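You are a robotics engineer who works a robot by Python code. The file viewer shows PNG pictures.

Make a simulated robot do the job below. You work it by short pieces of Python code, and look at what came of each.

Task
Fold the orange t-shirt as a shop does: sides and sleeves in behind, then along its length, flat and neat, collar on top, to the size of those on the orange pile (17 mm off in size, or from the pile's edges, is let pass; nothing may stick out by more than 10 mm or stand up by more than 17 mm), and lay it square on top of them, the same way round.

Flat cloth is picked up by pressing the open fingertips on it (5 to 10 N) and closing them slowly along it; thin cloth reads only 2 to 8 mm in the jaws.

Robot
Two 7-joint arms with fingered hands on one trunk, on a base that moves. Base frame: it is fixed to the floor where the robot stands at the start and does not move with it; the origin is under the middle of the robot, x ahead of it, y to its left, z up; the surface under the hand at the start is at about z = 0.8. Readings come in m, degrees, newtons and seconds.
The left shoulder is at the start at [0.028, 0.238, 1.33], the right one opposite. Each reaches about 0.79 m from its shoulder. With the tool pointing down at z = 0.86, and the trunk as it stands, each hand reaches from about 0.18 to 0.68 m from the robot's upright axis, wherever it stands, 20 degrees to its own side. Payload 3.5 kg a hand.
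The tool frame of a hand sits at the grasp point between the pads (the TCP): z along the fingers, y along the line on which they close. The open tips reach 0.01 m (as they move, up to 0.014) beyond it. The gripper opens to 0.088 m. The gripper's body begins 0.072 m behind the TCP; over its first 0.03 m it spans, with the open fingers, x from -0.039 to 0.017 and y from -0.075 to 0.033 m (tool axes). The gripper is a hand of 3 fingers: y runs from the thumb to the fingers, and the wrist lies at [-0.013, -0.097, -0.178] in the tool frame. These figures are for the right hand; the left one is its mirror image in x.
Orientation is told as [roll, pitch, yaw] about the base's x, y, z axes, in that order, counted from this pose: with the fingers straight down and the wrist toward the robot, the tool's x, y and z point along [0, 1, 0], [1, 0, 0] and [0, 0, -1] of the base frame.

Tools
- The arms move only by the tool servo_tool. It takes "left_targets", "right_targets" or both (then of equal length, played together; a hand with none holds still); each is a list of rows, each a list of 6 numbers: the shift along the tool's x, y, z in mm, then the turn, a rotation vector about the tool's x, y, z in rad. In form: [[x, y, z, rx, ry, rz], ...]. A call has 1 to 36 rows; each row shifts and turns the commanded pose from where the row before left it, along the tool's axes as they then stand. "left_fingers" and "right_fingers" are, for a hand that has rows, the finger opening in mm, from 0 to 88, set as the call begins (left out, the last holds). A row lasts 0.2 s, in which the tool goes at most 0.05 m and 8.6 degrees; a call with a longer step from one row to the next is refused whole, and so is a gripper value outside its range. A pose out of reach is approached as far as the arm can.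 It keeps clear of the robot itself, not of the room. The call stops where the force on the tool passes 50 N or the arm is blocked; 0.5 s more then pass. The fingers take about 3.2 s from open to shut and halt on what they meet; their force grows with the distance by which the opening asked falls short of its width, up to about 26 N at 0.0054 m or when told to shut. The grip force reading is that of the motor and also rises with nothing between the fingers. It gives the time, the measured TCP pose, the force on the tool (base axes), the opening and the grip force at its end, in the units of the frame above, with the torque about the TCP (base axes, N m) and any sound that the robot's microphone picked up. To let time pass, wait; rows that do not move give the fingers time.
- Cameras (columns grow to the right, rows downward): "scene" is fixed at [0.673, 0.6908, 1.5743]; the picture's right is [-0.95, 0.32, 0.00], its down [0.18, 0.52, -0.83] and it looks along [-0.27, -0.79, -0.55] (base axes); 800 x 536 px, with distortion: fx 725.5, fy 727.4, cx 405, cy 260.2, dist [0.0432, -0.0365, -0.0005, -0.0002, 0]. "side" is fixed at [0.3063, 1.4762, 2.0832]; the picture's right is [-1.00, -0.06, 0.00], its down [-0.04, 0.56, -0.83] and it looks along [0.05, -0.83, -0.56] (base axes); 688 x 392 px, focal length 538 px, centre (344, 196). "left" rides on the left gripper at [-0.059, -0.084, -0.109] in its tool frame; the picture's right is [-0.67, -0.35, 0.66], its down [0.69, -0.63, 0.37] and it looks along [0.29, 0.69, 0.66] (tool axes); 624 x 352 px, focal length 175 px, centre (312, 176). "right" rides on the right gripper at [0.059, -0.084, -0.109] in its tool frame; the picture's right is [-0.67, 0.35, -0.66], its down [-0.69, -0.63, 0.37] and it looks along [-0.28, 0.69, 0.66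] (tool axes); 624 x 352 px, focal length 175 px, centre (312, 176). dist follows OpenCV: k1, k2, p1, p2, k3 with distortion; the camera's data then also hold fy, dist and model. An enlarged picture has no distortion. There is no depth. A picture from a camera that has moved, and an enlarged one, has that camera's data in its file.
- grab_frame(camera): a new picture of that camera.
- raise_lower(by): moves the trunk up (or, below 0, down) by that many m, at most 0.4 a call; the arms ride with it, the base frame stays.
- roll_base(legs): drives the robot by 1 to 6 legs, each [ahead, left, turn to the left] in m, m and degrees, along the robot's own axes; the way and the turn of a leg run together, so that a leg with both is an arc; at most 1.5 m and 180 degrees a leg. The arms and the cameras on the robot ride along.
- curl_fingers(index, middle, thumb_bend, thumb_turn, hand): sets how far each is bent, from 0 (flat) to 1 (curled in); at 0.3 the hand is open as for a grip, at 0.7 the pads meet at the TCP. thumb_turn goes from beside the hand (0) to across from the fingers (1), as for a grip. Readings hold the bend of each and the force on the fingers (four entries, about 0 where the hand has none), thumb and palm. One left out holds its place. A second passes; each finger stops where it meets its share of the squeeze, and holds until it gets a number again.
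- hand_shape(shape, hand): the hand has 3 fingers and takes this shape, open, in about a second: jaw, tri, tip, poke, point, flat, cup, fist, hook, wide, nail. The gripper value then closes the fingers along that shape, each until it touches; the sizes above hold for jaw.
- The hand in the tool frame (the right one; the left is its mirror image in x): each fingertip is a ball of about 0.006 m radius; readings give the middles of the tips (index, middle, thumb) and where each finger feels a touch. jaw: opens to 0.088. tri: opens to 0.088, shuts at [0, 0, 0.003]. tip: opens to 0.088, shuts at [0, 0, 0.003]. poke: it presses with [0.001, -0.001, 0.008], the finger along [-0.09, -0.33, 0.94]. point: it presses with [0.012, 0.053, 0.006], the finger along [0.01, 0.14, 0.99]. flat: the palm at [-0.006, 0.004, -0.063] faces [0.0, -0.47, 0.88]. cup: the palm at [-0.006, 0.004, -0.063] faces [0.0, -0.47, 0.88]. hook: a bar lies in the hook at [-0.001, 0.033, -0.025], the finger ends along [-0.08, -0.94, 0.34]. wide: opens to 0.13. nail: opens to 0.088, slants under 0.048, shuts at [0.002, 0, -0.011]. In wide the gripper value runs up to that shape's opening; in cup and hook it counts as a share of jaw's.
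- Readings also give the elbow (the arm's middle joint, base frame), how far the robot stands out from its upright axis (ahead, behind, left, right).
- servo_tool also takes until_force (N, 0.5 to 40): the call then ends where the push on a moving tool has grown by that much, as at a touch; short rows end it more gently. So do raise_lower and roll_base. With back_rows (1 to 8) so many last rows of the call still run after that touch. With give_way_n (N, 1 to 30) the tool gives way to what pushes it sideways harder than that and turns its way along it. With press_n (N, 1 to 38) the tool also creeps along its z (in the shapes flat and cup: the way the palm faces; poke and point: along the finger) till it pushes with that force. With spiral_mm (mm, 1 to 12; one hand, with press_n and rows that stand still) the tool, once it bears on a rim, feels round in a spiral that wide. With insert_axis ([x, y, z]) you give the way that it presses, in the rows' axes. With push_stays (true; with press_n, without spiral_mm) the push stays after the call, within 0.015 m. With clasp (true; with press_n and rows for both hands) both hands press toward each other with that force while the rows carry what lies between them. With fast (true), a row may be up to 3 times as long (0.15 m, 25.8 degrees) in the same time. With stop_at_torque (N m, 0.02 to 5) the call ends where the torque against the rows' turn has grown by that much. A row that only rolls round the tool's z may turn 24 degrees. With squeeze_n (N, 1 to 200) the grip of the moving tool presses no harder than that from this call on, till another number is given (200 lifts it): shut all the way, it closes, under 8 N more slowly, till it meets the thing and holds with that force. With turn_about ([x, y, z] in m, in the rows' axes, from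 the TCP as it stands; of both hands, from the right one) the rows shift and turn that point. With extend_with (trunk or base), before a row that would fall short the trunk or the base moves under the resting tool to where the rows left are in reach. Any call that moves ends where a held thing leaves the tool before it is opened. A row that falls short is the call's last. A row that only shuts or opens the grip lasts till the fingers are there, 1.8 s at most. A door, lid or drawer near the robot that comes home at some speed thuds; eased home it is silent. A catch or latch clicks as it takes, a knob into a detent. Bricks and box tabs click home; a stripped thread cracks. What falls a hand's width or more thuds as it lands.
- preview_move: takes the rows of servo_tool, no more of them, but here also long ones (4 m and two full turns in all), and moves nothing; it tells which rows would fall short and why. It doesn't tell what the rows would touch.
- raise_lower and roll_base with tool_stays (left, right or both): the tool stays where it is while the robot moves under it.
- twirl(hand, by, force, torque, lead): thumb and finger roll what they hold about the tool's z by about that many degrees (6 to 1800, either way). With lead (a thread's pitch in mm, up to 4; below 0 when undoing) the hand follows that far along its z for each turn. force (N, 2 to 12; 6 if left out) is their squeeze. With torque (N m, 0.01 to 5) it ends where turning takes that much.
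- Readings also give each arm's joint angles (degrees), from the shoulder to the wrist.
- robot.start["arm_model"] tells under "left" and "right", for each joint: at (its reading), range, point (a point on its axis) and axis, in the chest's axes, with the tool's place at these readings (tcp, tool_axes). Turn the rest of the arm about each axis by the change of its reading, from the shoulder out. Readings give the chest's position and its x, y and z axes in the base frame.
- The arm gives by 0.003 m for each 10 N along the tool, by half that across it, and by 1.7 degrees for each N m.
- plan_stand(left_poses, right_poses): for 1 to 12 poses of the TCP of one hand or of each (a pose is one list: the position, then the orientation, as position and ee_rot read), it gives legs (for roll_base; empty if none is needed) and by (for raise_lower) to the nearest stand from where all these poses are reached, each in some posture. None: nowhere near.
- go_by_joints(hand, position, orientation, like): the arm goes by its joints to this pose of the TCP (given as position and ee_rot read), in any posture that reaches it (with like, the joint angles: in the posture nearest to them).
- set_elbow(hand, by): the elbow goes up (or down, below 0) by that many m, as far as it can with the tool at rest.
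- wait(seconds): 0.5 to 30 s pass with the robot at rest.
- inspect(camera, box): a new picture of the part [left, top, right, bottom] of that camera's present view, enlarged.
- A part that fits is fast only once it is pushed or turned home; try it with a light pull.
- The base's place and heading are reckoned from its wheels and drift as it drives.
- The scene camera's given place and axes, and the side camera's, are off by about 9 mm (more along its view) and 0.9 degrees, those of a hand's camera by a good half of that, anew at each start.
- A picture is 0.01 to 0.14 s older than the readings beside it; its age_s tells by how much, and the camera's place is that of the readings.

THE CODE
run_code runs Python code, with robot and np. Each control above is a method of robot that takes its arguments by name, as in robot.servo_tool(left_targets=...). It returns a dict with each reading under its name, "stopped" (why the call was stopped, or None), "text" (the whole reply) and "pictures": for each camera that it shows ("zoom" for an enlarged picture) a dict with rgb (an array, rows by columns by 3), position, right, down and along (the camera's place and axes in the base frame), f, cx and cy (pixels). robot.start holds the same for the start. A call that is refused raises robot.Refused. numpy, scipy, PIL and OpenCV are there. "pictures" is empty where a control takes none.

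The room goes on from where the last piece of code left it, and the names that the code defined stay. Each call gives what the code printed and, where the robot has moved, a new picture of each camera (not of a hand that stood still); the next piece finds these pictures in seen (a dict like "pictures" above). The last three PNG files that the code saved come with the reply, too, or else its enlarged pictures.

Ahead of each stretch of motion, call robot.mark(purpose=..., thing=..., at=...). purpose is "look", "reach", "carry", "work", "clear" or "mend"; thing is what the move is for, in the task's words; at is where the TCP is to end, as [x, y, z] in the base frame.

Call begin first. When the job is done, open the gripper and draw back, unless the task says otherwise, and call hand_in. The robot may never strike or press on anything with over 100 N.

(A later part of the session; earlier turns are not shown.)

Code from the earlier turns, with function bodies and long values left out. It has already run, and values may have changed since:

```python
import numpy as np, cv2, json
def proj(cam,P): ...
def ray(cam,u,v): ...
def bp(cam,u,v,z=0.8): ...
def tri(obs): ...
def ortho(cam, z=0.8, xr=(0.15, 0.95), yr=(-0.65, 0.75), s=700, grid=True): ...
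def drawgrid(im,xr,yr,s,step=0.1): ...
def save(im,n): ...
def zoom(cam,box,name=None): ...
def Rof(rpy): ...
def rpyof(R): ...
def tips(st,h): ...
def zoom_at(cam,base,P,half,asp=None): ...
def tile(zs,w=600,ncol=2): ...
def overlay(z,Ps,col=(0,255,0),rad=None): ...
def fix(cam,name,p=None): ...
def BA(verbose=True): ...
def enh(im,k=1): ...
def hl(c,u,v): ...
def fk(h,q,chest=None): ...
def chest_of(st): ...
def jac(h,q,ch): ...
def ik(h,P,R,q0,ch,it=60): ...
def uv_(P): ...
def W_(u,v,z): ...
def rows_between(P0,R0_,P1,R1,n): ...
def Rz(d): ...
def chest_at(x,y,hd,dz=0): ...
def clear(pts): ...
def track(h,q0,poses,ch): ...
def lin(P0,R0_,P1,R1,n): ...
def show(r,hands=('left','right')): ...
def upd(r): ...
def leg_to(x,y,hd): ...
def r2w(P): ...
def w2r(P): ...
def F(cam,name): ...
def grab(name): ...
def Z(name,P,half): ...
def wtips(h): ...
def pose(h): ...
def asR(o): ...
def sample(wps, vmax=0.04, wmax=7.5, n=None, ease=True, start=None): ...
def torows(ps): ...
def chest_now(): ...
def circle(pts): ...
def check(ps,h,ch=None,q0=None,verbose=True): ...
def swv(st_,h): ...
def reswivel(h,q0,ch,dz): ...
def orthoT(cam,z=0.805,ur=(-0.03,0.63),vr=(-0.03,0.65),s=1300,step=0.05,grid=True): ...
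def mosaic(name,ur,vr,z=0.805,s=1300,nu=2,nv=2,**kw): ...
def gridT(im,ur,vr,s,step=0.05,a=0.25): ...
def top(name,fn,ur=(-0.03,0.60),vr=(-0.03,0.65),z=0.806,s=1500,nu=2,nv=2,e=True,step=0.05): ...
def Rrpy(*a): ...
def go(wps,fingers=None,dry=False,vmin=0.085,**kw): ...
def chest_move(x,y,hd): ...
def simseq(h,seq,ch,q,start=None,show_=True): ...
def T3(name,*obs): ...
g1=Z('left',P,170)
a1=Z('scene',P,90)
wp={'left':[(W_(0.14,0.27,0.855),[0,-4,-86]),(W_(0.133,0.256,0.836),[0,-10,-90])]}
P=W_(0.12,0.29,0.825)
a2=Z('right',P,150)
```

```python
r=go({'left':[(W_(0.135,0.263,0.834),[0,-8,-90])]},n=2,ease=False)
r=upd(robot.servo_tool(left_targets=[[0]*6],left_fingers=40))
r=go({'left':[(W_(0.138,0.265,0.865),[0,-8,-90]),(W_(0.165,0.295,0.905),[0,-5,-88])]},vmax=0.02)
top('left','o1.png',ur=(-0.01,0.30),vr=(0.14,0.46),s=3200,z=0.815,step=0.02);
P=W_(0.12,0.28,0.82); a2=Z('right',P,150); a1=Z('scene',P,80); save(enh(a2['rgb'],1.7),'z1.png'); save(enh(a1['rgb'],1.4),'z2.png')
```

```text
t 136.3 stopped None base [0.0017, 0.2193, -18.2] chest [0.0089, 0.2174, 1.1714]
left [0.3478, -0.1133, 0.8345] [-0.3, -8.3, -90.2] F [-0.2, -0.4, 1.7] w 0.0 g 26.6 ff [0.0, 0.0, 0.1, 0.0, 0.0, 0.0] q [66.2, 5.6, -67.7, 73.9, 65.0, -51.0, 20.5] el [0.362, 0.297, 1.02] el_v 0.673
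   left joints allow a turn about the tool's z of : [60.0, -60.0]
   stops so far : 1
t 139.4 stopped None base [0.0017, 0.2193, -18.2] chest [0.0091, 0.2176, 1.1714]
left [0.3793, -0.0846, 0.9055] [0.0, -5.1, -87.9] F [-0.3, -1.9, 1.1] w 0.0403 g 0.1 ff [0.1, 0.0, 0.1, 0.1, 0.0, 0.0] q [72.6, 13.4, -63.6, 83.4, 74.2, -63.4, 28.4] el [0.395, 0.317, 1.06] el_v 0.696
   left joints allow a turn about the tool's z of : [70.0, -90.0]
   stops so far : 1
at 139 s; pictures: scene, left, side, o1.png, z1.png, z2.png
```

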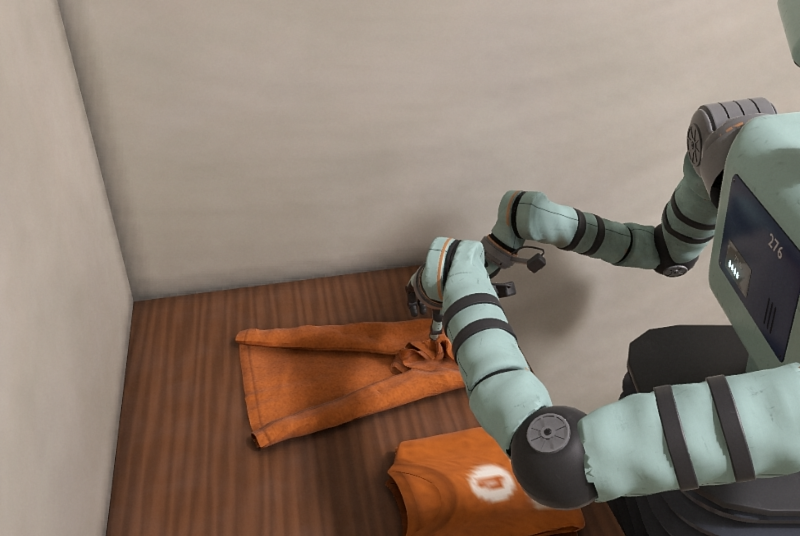

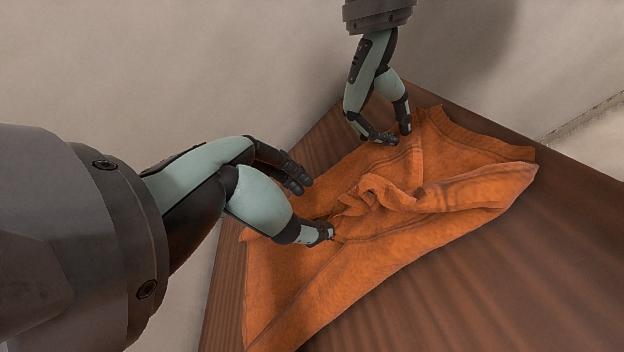

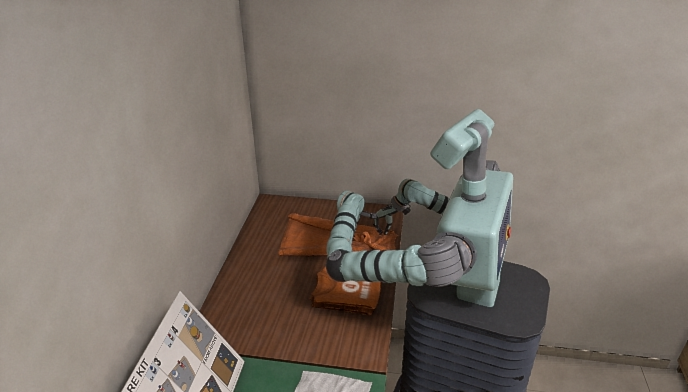

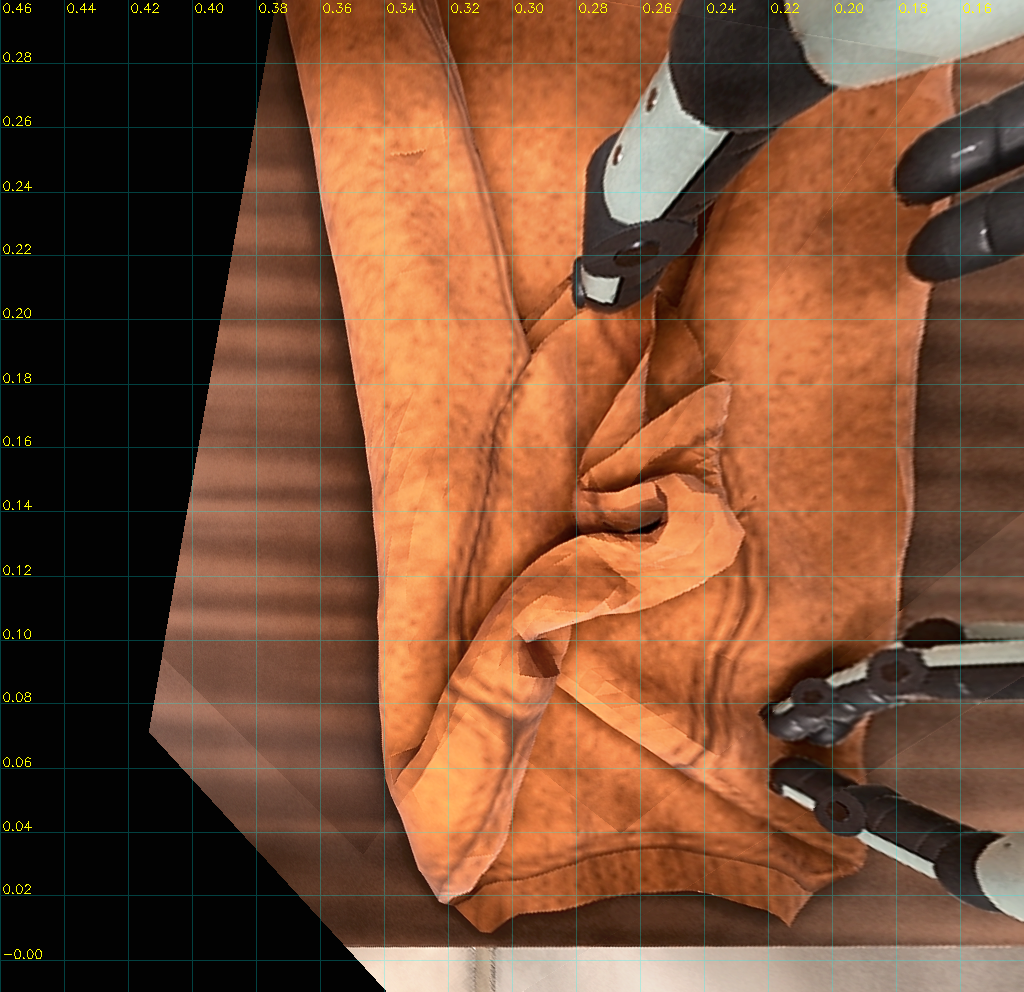

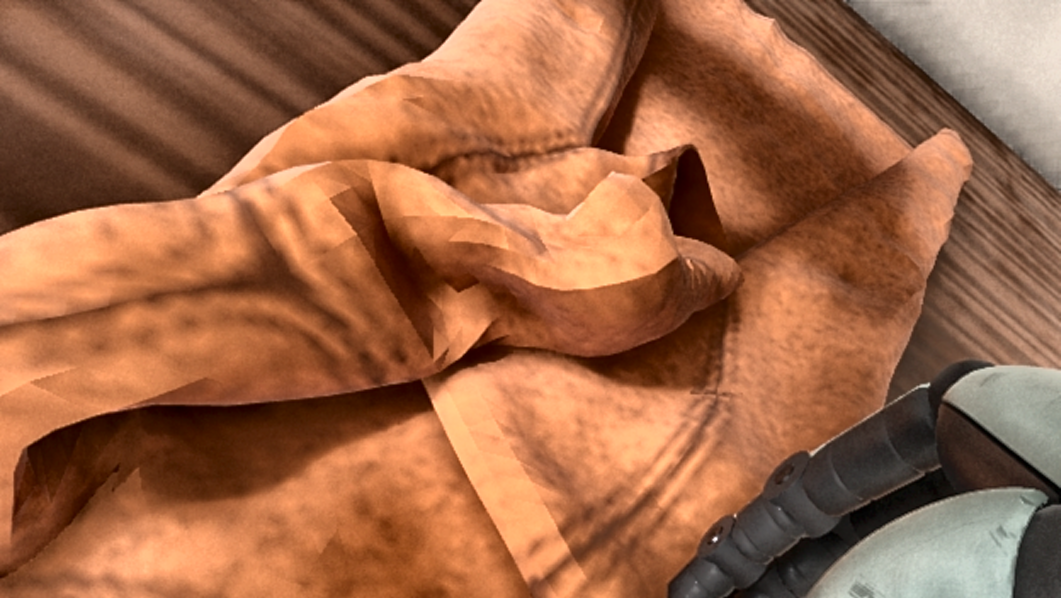

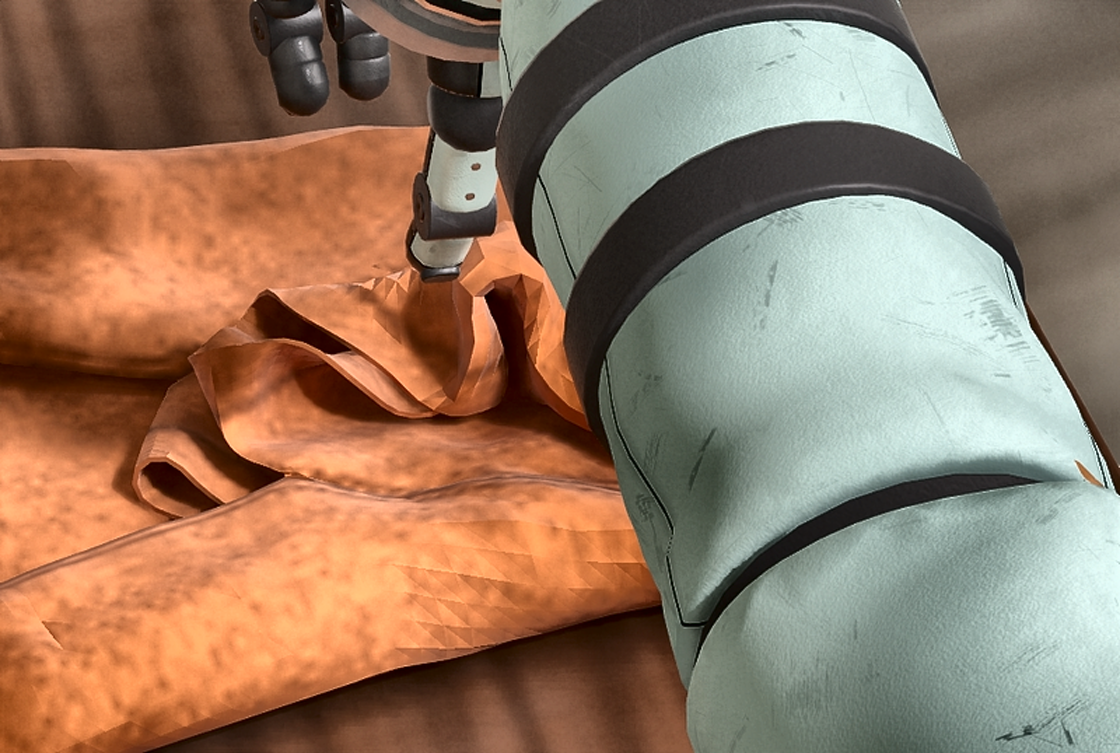

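```python
g1=Z('left',W_(0.13,0.28,0.825),110); save(enh(g1['rgb'],2),'z1.png')
a3=Z('side',W_(0.12,0.28,0.82),57); save(enh(a3['rgb'],1.8),'z2.png')
def px(c,u,v,z=0.815,k=1): return proj(c,W_(u,v,z))[0]*k
gt=lambda u,v: tuple(px(g1,u,v))
def fromtop(x,y,ur=(-0.01,0.30),vr=(0.14,0.46),s=3200): return ur[1]-y/s, vr[1]-x/s
for n,(tp_,ob) in {'tip':((580,487),(a1,437,414,1.4)),'upper lip':((730,383),(a1,268,290,1.4)),'curl top':((680,476),(a1,492,291,1.4)),'curl top r':((700,478),(a2,615,172,1.7)),'T':((497,712),(a2,285,265,1.7)),'kink':((518,632),(a2,365,163,1.7)),'armpit':((528,360),(a1,287,474,1.4)),'roll low':((557,675),(a2,432,360,1.7))}.items():
    uu,vv=fromtop(*tp_); T3(n,(g1,*gt(uu,vv),1),ob)
```

```text
tip [0.148 0.278] z 0.8133 [0. 0.]
upper lip [0.178 0.237] z 0.8211 [0. 0.]
curl top [0.139 0.277] z 0.8506 [0.003 0.003]
curl top r [0.137 0.275] z 0.8542 [0.004 0.004]
T [0.08  0.311] z 0.8326 [0.001 0.001]
kink [0.102 0.311] z 0.8438 [0. 0.]
armpit [0.187 0.295] z 0.8181 [0.001 0.001]
roll low [0.09  0.287] z 0.8188 [0.001 0.001]
at 139 s; pictures: z1.png, z2.png
```

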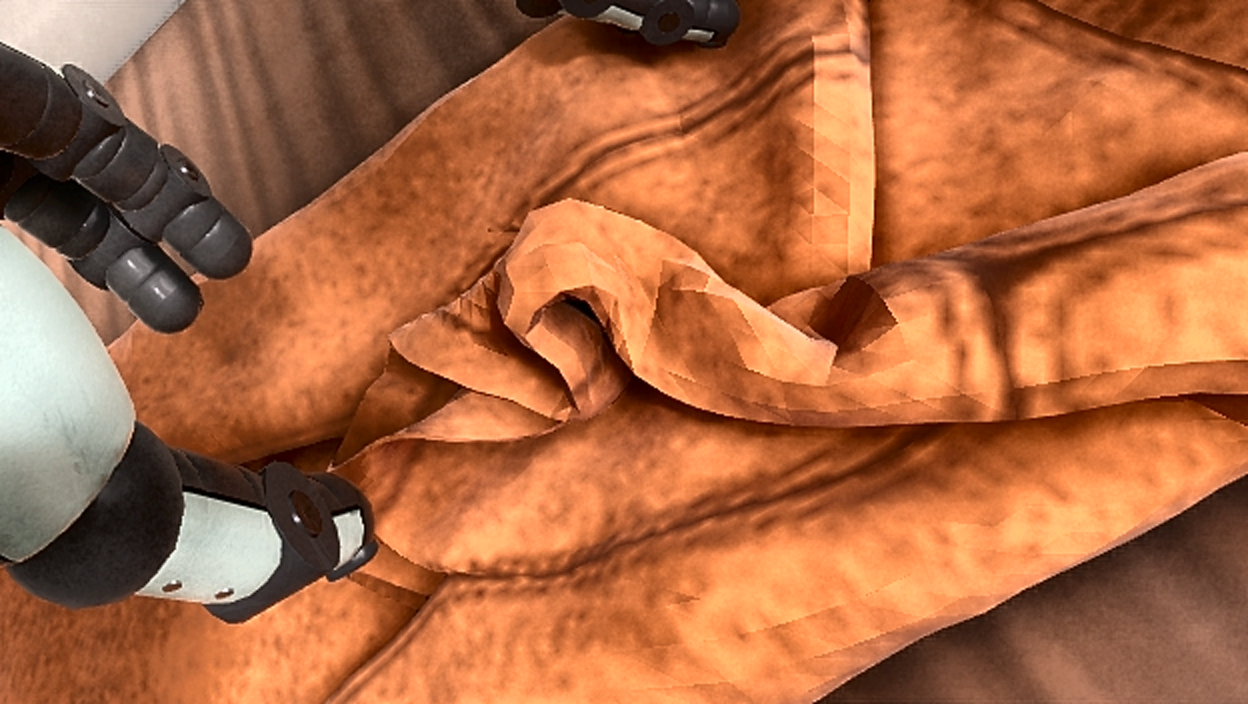

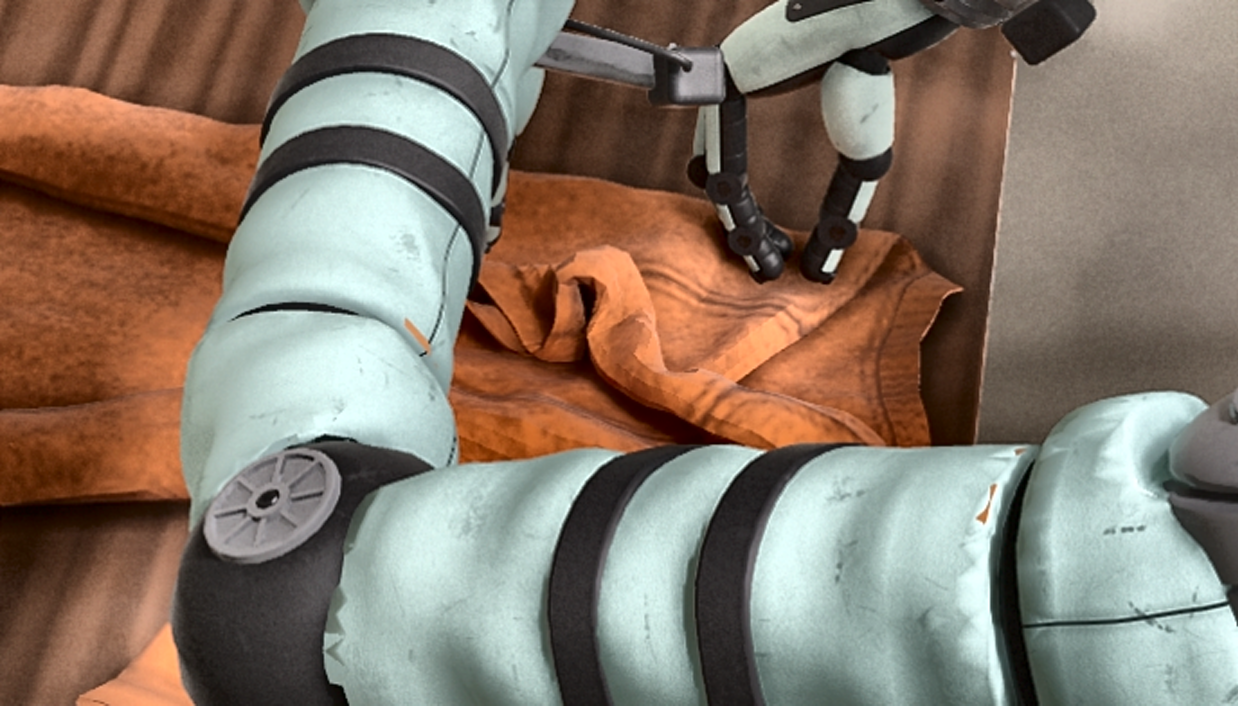

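```python
oQ=[0,-28,-95]; oK=[0,6,25]
wp={'right':[(W_(0.075,0.215,0.865),[8,3,-5]),(W_(0.135,0.27,0.885),[3,5,15]),(W_(0.153,0.303,0.86),oK),(W_(0.153,0.303,0.822),oK)],
    'left':[(W_(0.14,0.35,0.895),[0,-15,-92]),(W_(0.105,0.345,0.86),oQ),(W_(0.10,0.327,0.835),oQ),(W_(0.10,0.331,0.818),oQ)]}
sp=go(wp,dry=True,vmax=0.022)
q=check(sp['right'],'right')[-1][0]
simseq('right',[(W_(0.143,0.27,0.821),[0,8,25]),(W_(0.142,0.195,0.821),[0,8,25]),(W_(0.145,0.19,0.88),[0,5,15])],chest_now(),q)
def body(h,P,R):
    sx=1 if h=='right' else -1
    pts=[((0.005,0.008,0.003),.006),((-0.009,0.008,0.003),.006),((0,-0.008,0.003),.006),((0.008,0.022,-0.02),.008),((-0.012,0.022,-0.02),.008),((0.01,0.03,-0.04),.008),((-0.014,0.03,-0.04),.008),((0.01,0.015,-0.075),.01),((-0.014,0.015,-0.075),.01),((0,-0.018,-0.025),.008),((0,-0.03,-0.055),.013),((-0.006,-0.025,-0.095),.025),((-0.013,-0.06,-0.13),.04),((-0.013,-0.097,-0.178),.052),((0.065,-0.09,-0.118),.022)]
    return np.array([P+R@(np.array(p)*[sx,1,1]) for p,_ in pts]),np.array([r for _,r in pts])
def gap(L,R_):
    a,ra=body('left',*L); b,rb=body('right',*R_); D=np.linalg.norm(a[:,None]-b[None],axis=2)-ra[:,None]-rb[None]; i=np.unravel_index(D.argmin(),D.shape); return round(float(D.min()),3),(int(i[0]),int(i[1]))
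print([gap(a,b) for a,b in zip(sp['left'],sp['right'])])
```

```text
right rows 13 maxerr 0.0002 end q [  21.   27.  -17.  112.   70. -101.   22.] elbow [ 0.038 -0.171  0.912] min elbow v 0.141 worst-case v 0.026 swivel end 33
left rows 13 maxerr 0.0002 end q [ 47.  20. -67.  94.  54. -28.   4.] elbow [0.344 0.411 0.955] min elbow v 0.709 worst-case v 0.385 swivel end -56
['every row is in reach', 'left fingertips at the last pose, as now bent (base frame): [[0.312, -0.067, 0.827], [0.325, -0.068, 0.827], [0.321, -0.02, 0.803]]', 'right fingertips at the last pose, as now bent (base frame): [[0.374, -0.068, 0.817], [0.38, -0.081, 0.818], [0.36, -0.08, 0.819]]']
right rows 13 maxerr 0.0002 end q [  21.   27.  -17.  112.   70. -101.   22.] elbow [ 0.038 -0.171  0.912] min elbow v 0.141 worst-case v 0.026 swivel end 33
   r [0.143 0.27 ] 0.821 [ 0.  8. 25.] q [  20.   31.  -14.  111.   74. -102.   20.] err 0.0000 lim 32 el(u,v,z) [-0.178  0.162] 0.92 minv 0.162 sw 37
   r [0.142 0.195] 0.821 [ 0.  8. 25.] q [ 19.  36.  -6. 105.  81. -99.   8.] err 0.0000 lim 35 el(u,v,z) [-0.191  0.135] 0.94 minv 0.135 sw 41
   r [0.145 0.19 ] 0.88 [-0.  5. 15.] q [  21.   40.   -3.  113.   83. -104.   25.] err 0.0000 lim 31 el(u,v,z) [-0.188  0.118] 0.95 minv 0.118 sw 42
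[(0.092, (3, 7)), (0.094, (3, 7)), (0.099, (5, 7)), (0.104, (3, 5)), (0.101, (3, 5)), (0.087, (3, 5)), (0.07, (6, 5)), (0.055, (4, 3)), (0.048, (6, 3)), (0.035, (4, 0)), (0.02, (6, 9)), (0.019, (6, 9)), (0.019, (6, 10)), (0.018, (6, 10))]
at 139 s; pictures: scene, side
```

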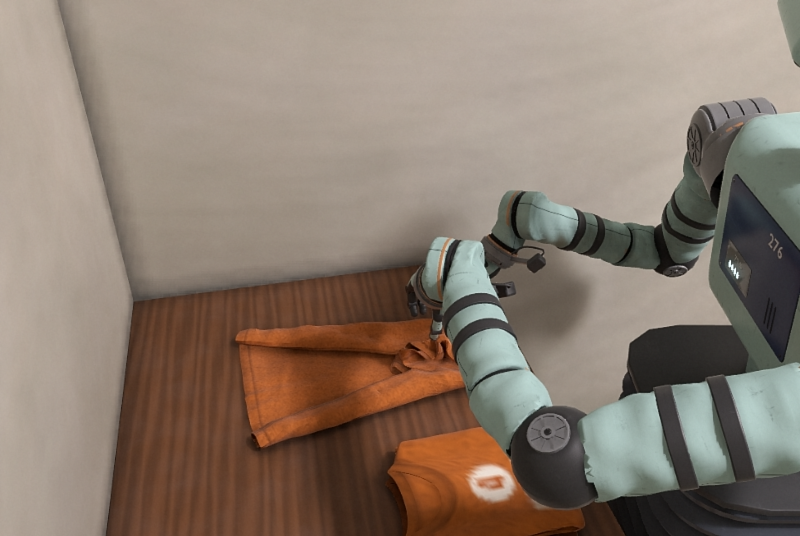

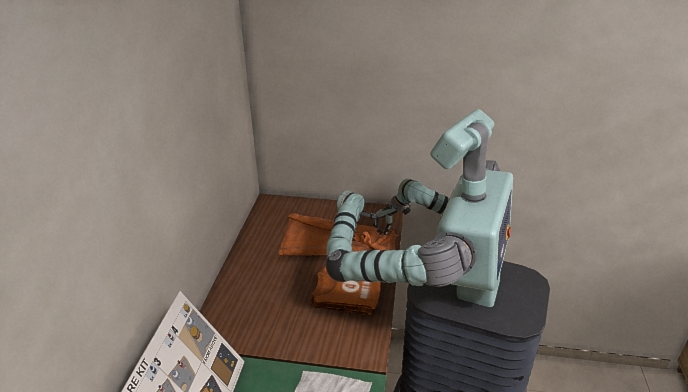

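```python
oQ=[0,-30,-95]; oK=[10,6,25]
wp={'right':[(W_(0.075,0.215,0.865),[10,3,-5]),(W_(0.135,0.265,0.885),[10,5,15]),(W_(0.156,0.30,0.862),oK),(W_(0.156,0.30,0.822),oK)],
    'left':[(W_(0.145,0.35,0.895),[0,-15,-92]),(W_(0.115,0.345,0.865),oQ),(W_(0.112,0.326,0.84),oQ),(W_(0.112,0.327,0.8195),oQ)]}
sp=go(wp,dry=True,vmax=0.02)
gs=[gap(a,b)[0] for a,b in zip(sp['left'],sp['right'])]; print(min(gs))
if min(gs)>0.012:
    robot.mark(purpose='work',thing='orange t-shirt, stroke the left-hand cuff flat',at=list(W_(0.142,0.195,0.821)))
    r=go(wp,vmax=0.02,fingers={'left':4})
    print(uv_(wtips('left')),wtips('left')[:,2],uv_(wtips('right')),wtips('right')[:,2])
```

```text
right rows 14 maxerr 0.0002 end q [  23.   27.  -12.  106.   81. -102.   21.] elbow [ 0.046 -0.173  0.915] min elbow v 0.137 worst-case v 0.026 swivel end 32
left rows 14 maxerr 0.0002 end q [ 48.  21. -67.  91.  58. -23.  -2.] elbow [0.349 0.408 0.96 ] min elbow v 0.708 worst-case v 0.384 swivel end -58
['every row is in reach', 'left fingertips at the last pose, as now bent (base frame): [[0.323, -0.071, 0.829], [0.337, -0.072, 0.829], [0.332, -0.025, 0.804]]', 'right fingertips at the last pose, as now bent (base frame): [[0.376, -0.071, 0.818], [0.382, -0.084, 0.816], [0.363, -0.082, 0.819]]']
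0.019
t 142.6 stopped None base [0.0017, 0.2193, -18.2] chest [0.0097, 0.218, 1.1713]
right [0.3714, -0.0788, 0.8213] [9.9, 6.2, 24.9] F [-0.8, 0.8, 0.1] w 0.0034 g 0.1 ff [0.0, 0.1, 0.1, 0.1, 0.0, 0.1] q [22.9, 27.4, -12.8, 106.4, 80.7, -102.5, 22.1] el [0.045, -0.175, 0.916] el_v 0.176
left [0.3304, -0.0474, 0.8198] [0.3, -29.6, -95.3] F [-0.1, 0.0, 5.0] w 0.0044 g 0.1 ff [0.0, 0.1, 0.1, 0.0, 0.1, 0.0] q [48.0, 20.9, -67.1, 92.4, 57.1, -24.5, -0.2] el [0.349, 0.41, 0.96] el_v 0.785
   left joints allow a turn about the tool's z of : [10.0, -40.0]
   right joints allow a turn about the tool's z of : [100.0, -250.0]
   stops so far : 1
[[0.107 0.319]
 [0.122 0.319]
 [0.113 0.334]] [0.821 0.821 0.814] [[0.16  0.308]
 [0.166 0.294]
 [0.148 0.295]] [0.818 0.816 0.819]
at 143 s; pictures: scene, right, left, side
```

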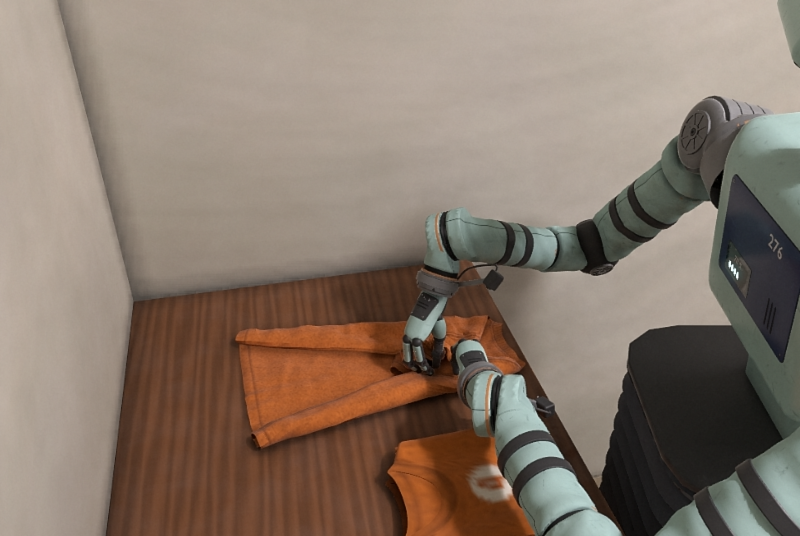

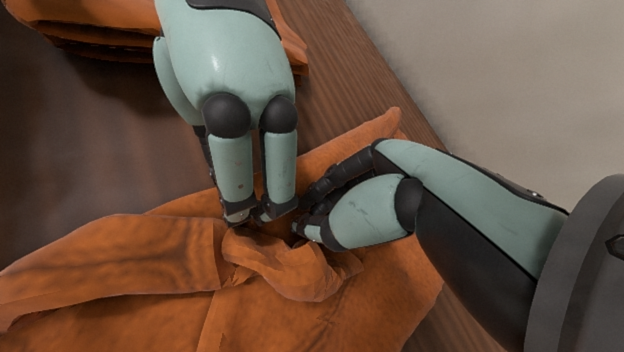

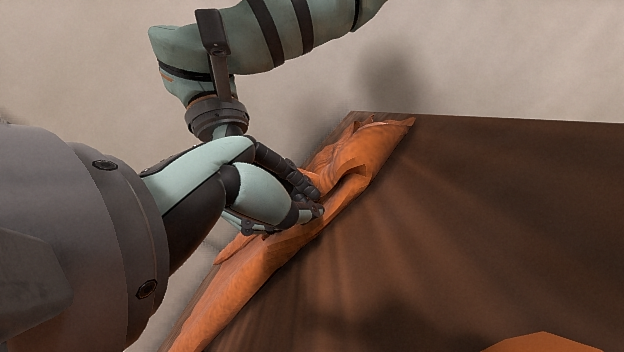

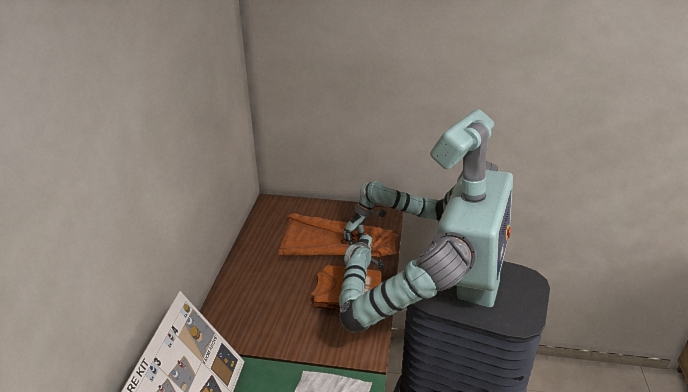

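```python
wp={'right':[(W_(0.149,0.272,0.8215),[2,7,25]),(W_(0.144,0.228,0.8225),[-5,8,22])]}
r=go(wp,vmax=0.012,wmax=5)
P=W_(0.12,0.25,0.82); a2=Z('right',P,150); a1=Z('scene',P,80); a3=Z('side',P,57)
save(enh(a2['rgb'],1.7),'z1.png'); save(tile([dict(z,rgb=enh(z['rgb'],1.3)) for z in (a1,a3)],ncol=1),'z2.png')
```

```text
t 145.2 stopped None base [0.0017, 0.2193, -18.2] chest [0.0094, 0.2179, 1.1711]
right [0.353, -0.149, 0.8229] [-5.1, 7.9, 22.2] F [-1.8, -1.1, 0.8] w 0.0034 g 0.0 ff [0.0, 0.0, 0.1, 0.0, 0.0, 0.1] q [18.3, 32.7, -10.0, 112.2, 71.3, -101.3, 16.2] el [0.013, -0.195, 0.922] el_v 0.153
   right joints allow a turn about the tool's z of : [100.0, -260.0]
   stops so far : 1
at 145 s; pictures: scene, right, side, z1.png, z2.png
```

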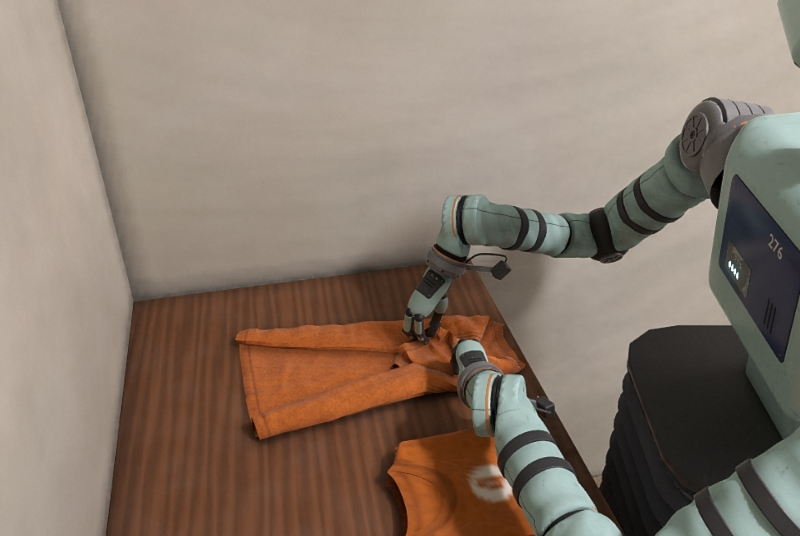

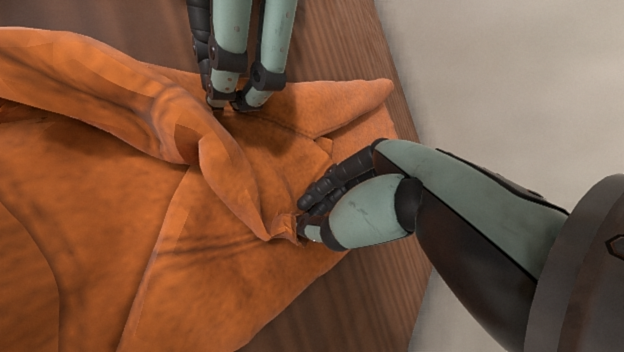

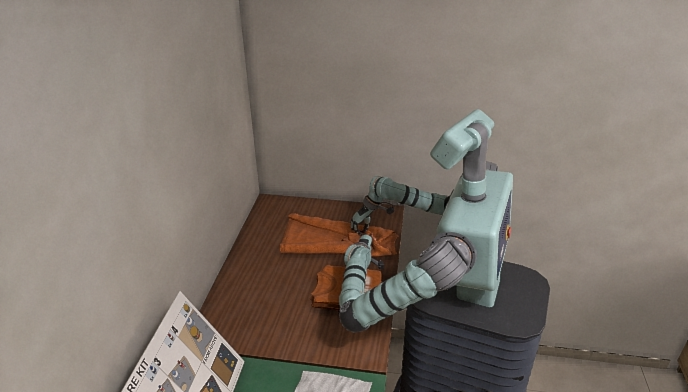

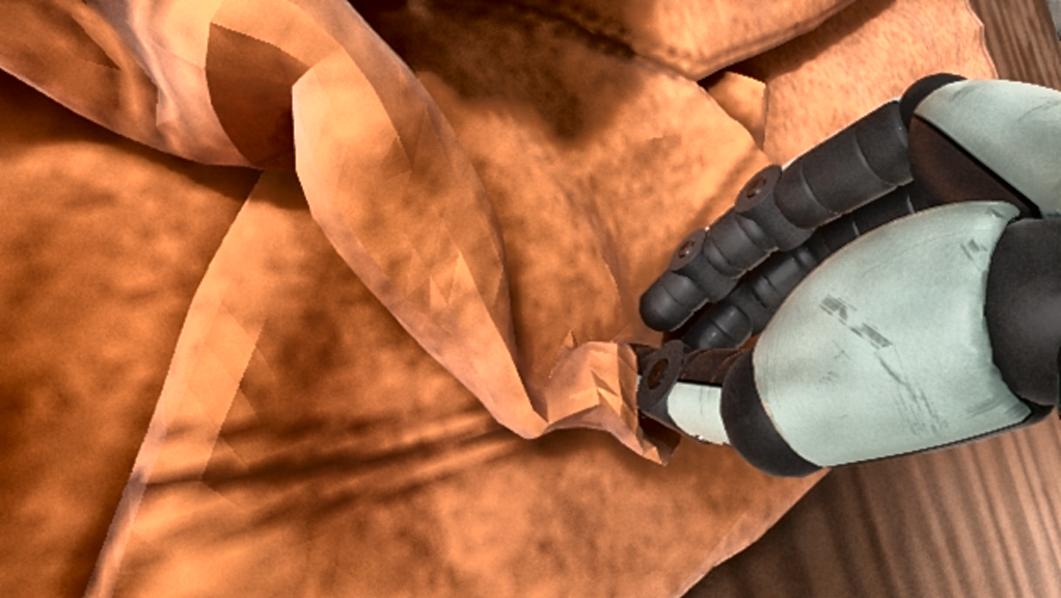

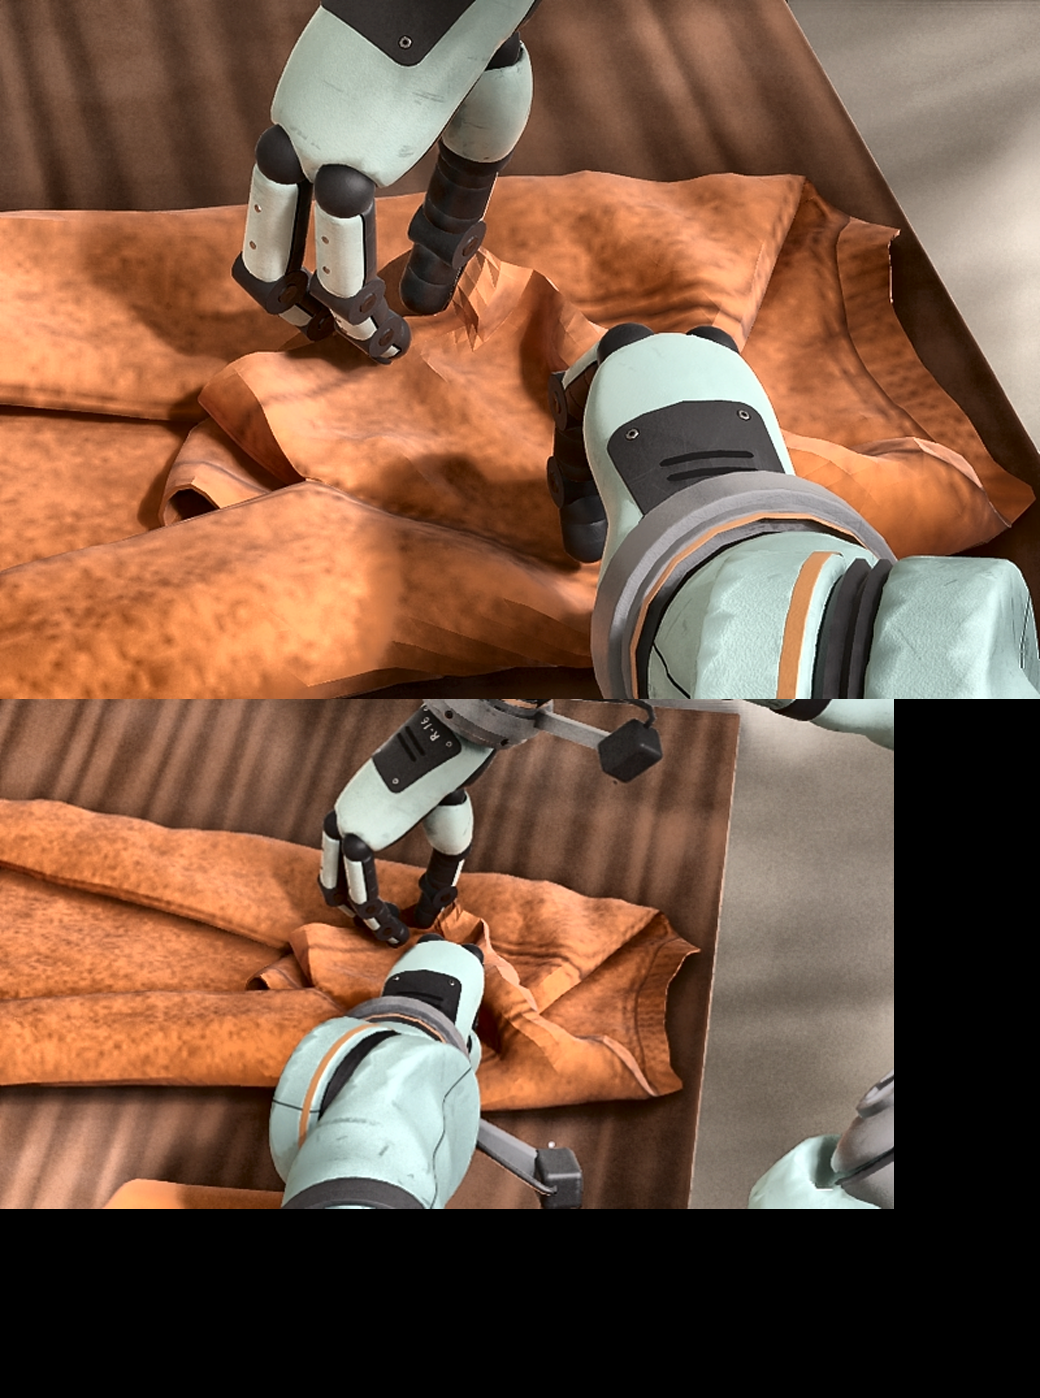

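```python
wp={'right':[(W_(0.139,0.197,0.8215),[-5,8,20])]}
r=go(wp,vmax=0.010,wmax=5)
P=W_(0.11,0.25,0.82); a2=Z('right',P,170); a1=Z('scene',P,80); a3=Z('side',P,57)
save(enh(a2['rgb'],1.7),'z1.png'); save(tile([dict(z,rgb=enh(z['rgb'],1.3)) for z in (a1,a3)],ncol=1),'z2.png')
top('right','o1.png',ur=(-0.01,0.30),vr=(0.14,0.46),s=3200,z=0.815,step=0.02);
```

```text
t 146.7 stopped None base [0.0017, 0.2193, -18.2] chest [0.0094, 0.2177, 1.171]
right [0.3455, -0.1802, 0.8206] [-5.0, 8.2, 20.1] F [0.2, -0.8, 0.5] w 0.0034 g 0.1 ff [0.0, 0.1, 0.0, 0.1, 0.0, 0.0] q [16.8, 34.3, -6.2, 110.3, 72.9, -100.2, 13.5] el [0.003, -0.202, 0.926] el_v 0.145
   right joints allow a turn about the tool's z of : [110.0, -250.0]
   stops so far : 1
at 147 s; pictures: scene, right, side, z1.png, z2.png, o1.png
```

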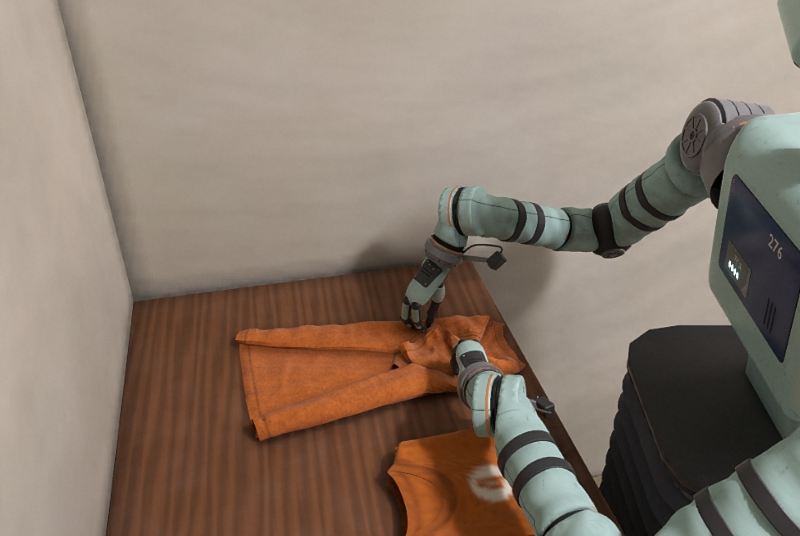

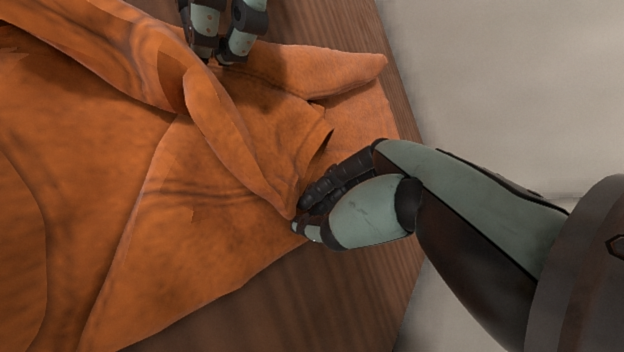

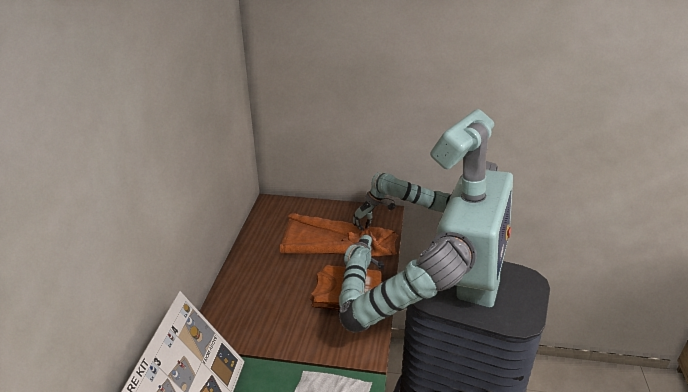

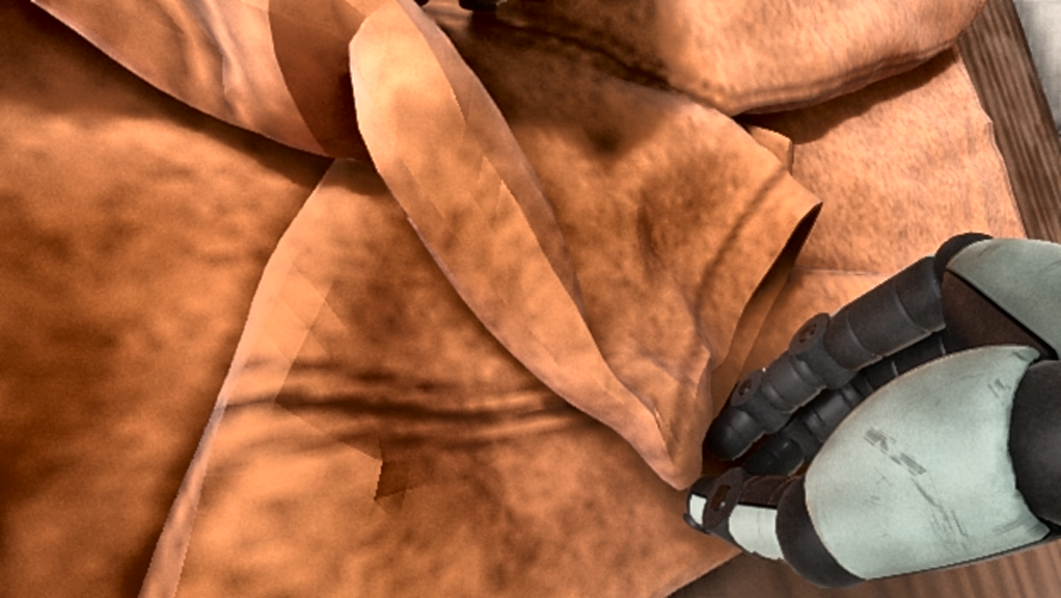

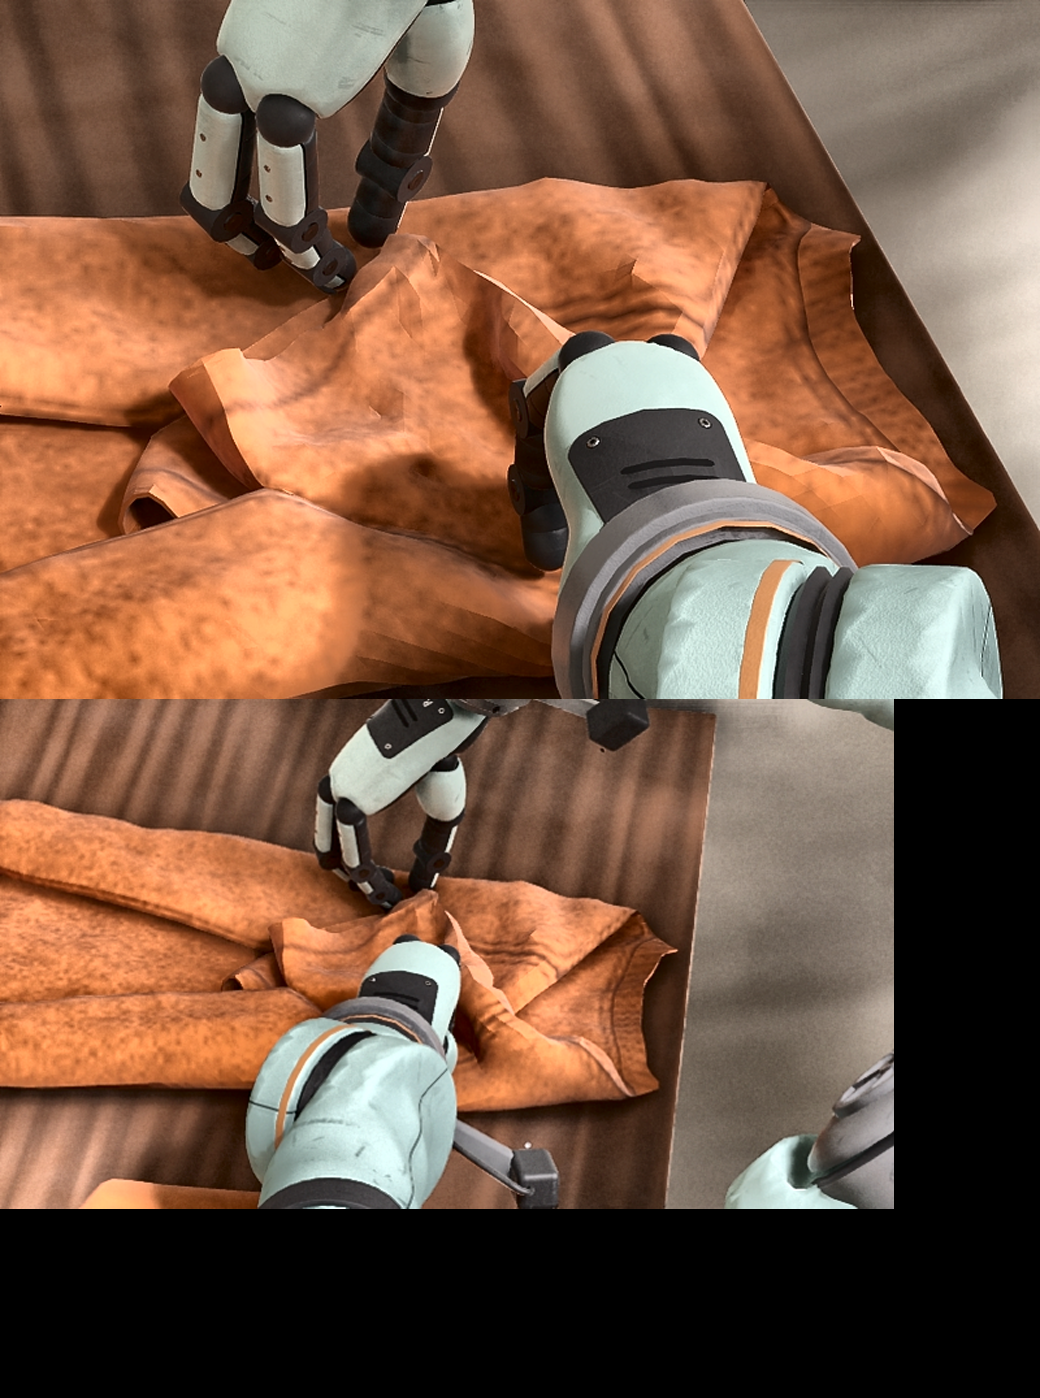

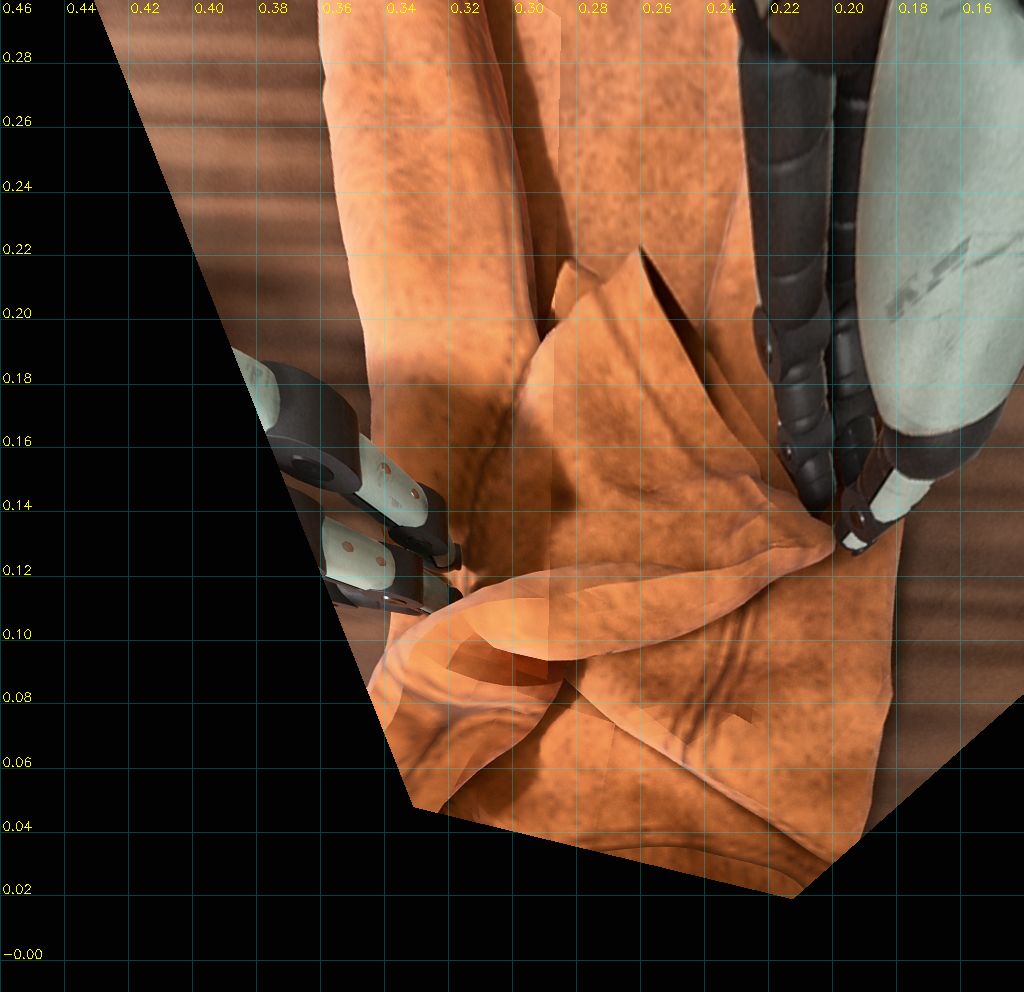

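```python
wp={'left':[(W_(0.108,0.322,0.8235),[0,-20,-95]),(W_(0.085,0.304,0.8225),[0,-10,-95]),(W_(0.052,0.287,0.8215),[0,-6,-95])]}
sp=go(wp,dry=True,vmax=0.010,wmax=5); print(min(gap(a,pose('right'))[0] for a in sp['left']))
robot.mark(purpose='work',thing='orange t-shirt, stroke the sleeve edge flat',at=list(W_(0.052,0.287,0.822)))
r=go(wp,vmax=0.010,wmax=5)
P=W_(0.09,0.28,0.82); a2=Z('right',P,170); a1=Z('left',P,170)
save(tile([dict(z,rgb=enh(z['rgb'],1.6)) for z in (a1,a2)],ncol=1),'z2.png')
```

```text
left rows 11 maxerr 0.0002 end q [ 58.   5. -69.  88.  57. -62.  29.] elbow [0.341 0.313 0.982] min elbow v 0.688 worst-case v 0.364 swivel end -55
['every row is in reach', 'left fingertips at the last pose, as now bent (base frame): [[0.261, -0.091, 0.819], [0.275, -0.092, 0.819], [0.267, -0.074, 0.818]]']
0.034
t 149.4 stopped None base [0.0017, 0.2193, -18.2] chest [0.0094, 0.2172, 1.1706]
left [0.2665, -0.0836, 0.8215] [0.0, -6.4, -94.7] F [0.1, 0.3, 1.7] w 0.0052 g 0.1 ff [0.0, 0.0, 0.0, 0.0, 0.1, 0.1] q [56.8, 5.0, -68.4, 88.8, 56.3, -62.7, 29.1] el [0.338, 0.316, 0.978] el_v 0.69
   left joints allow a turn about the tool's z of : [80.0, -50.0]
   stops so far : 1
at 149 s; pictures: scene, left, side, z2.png
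```

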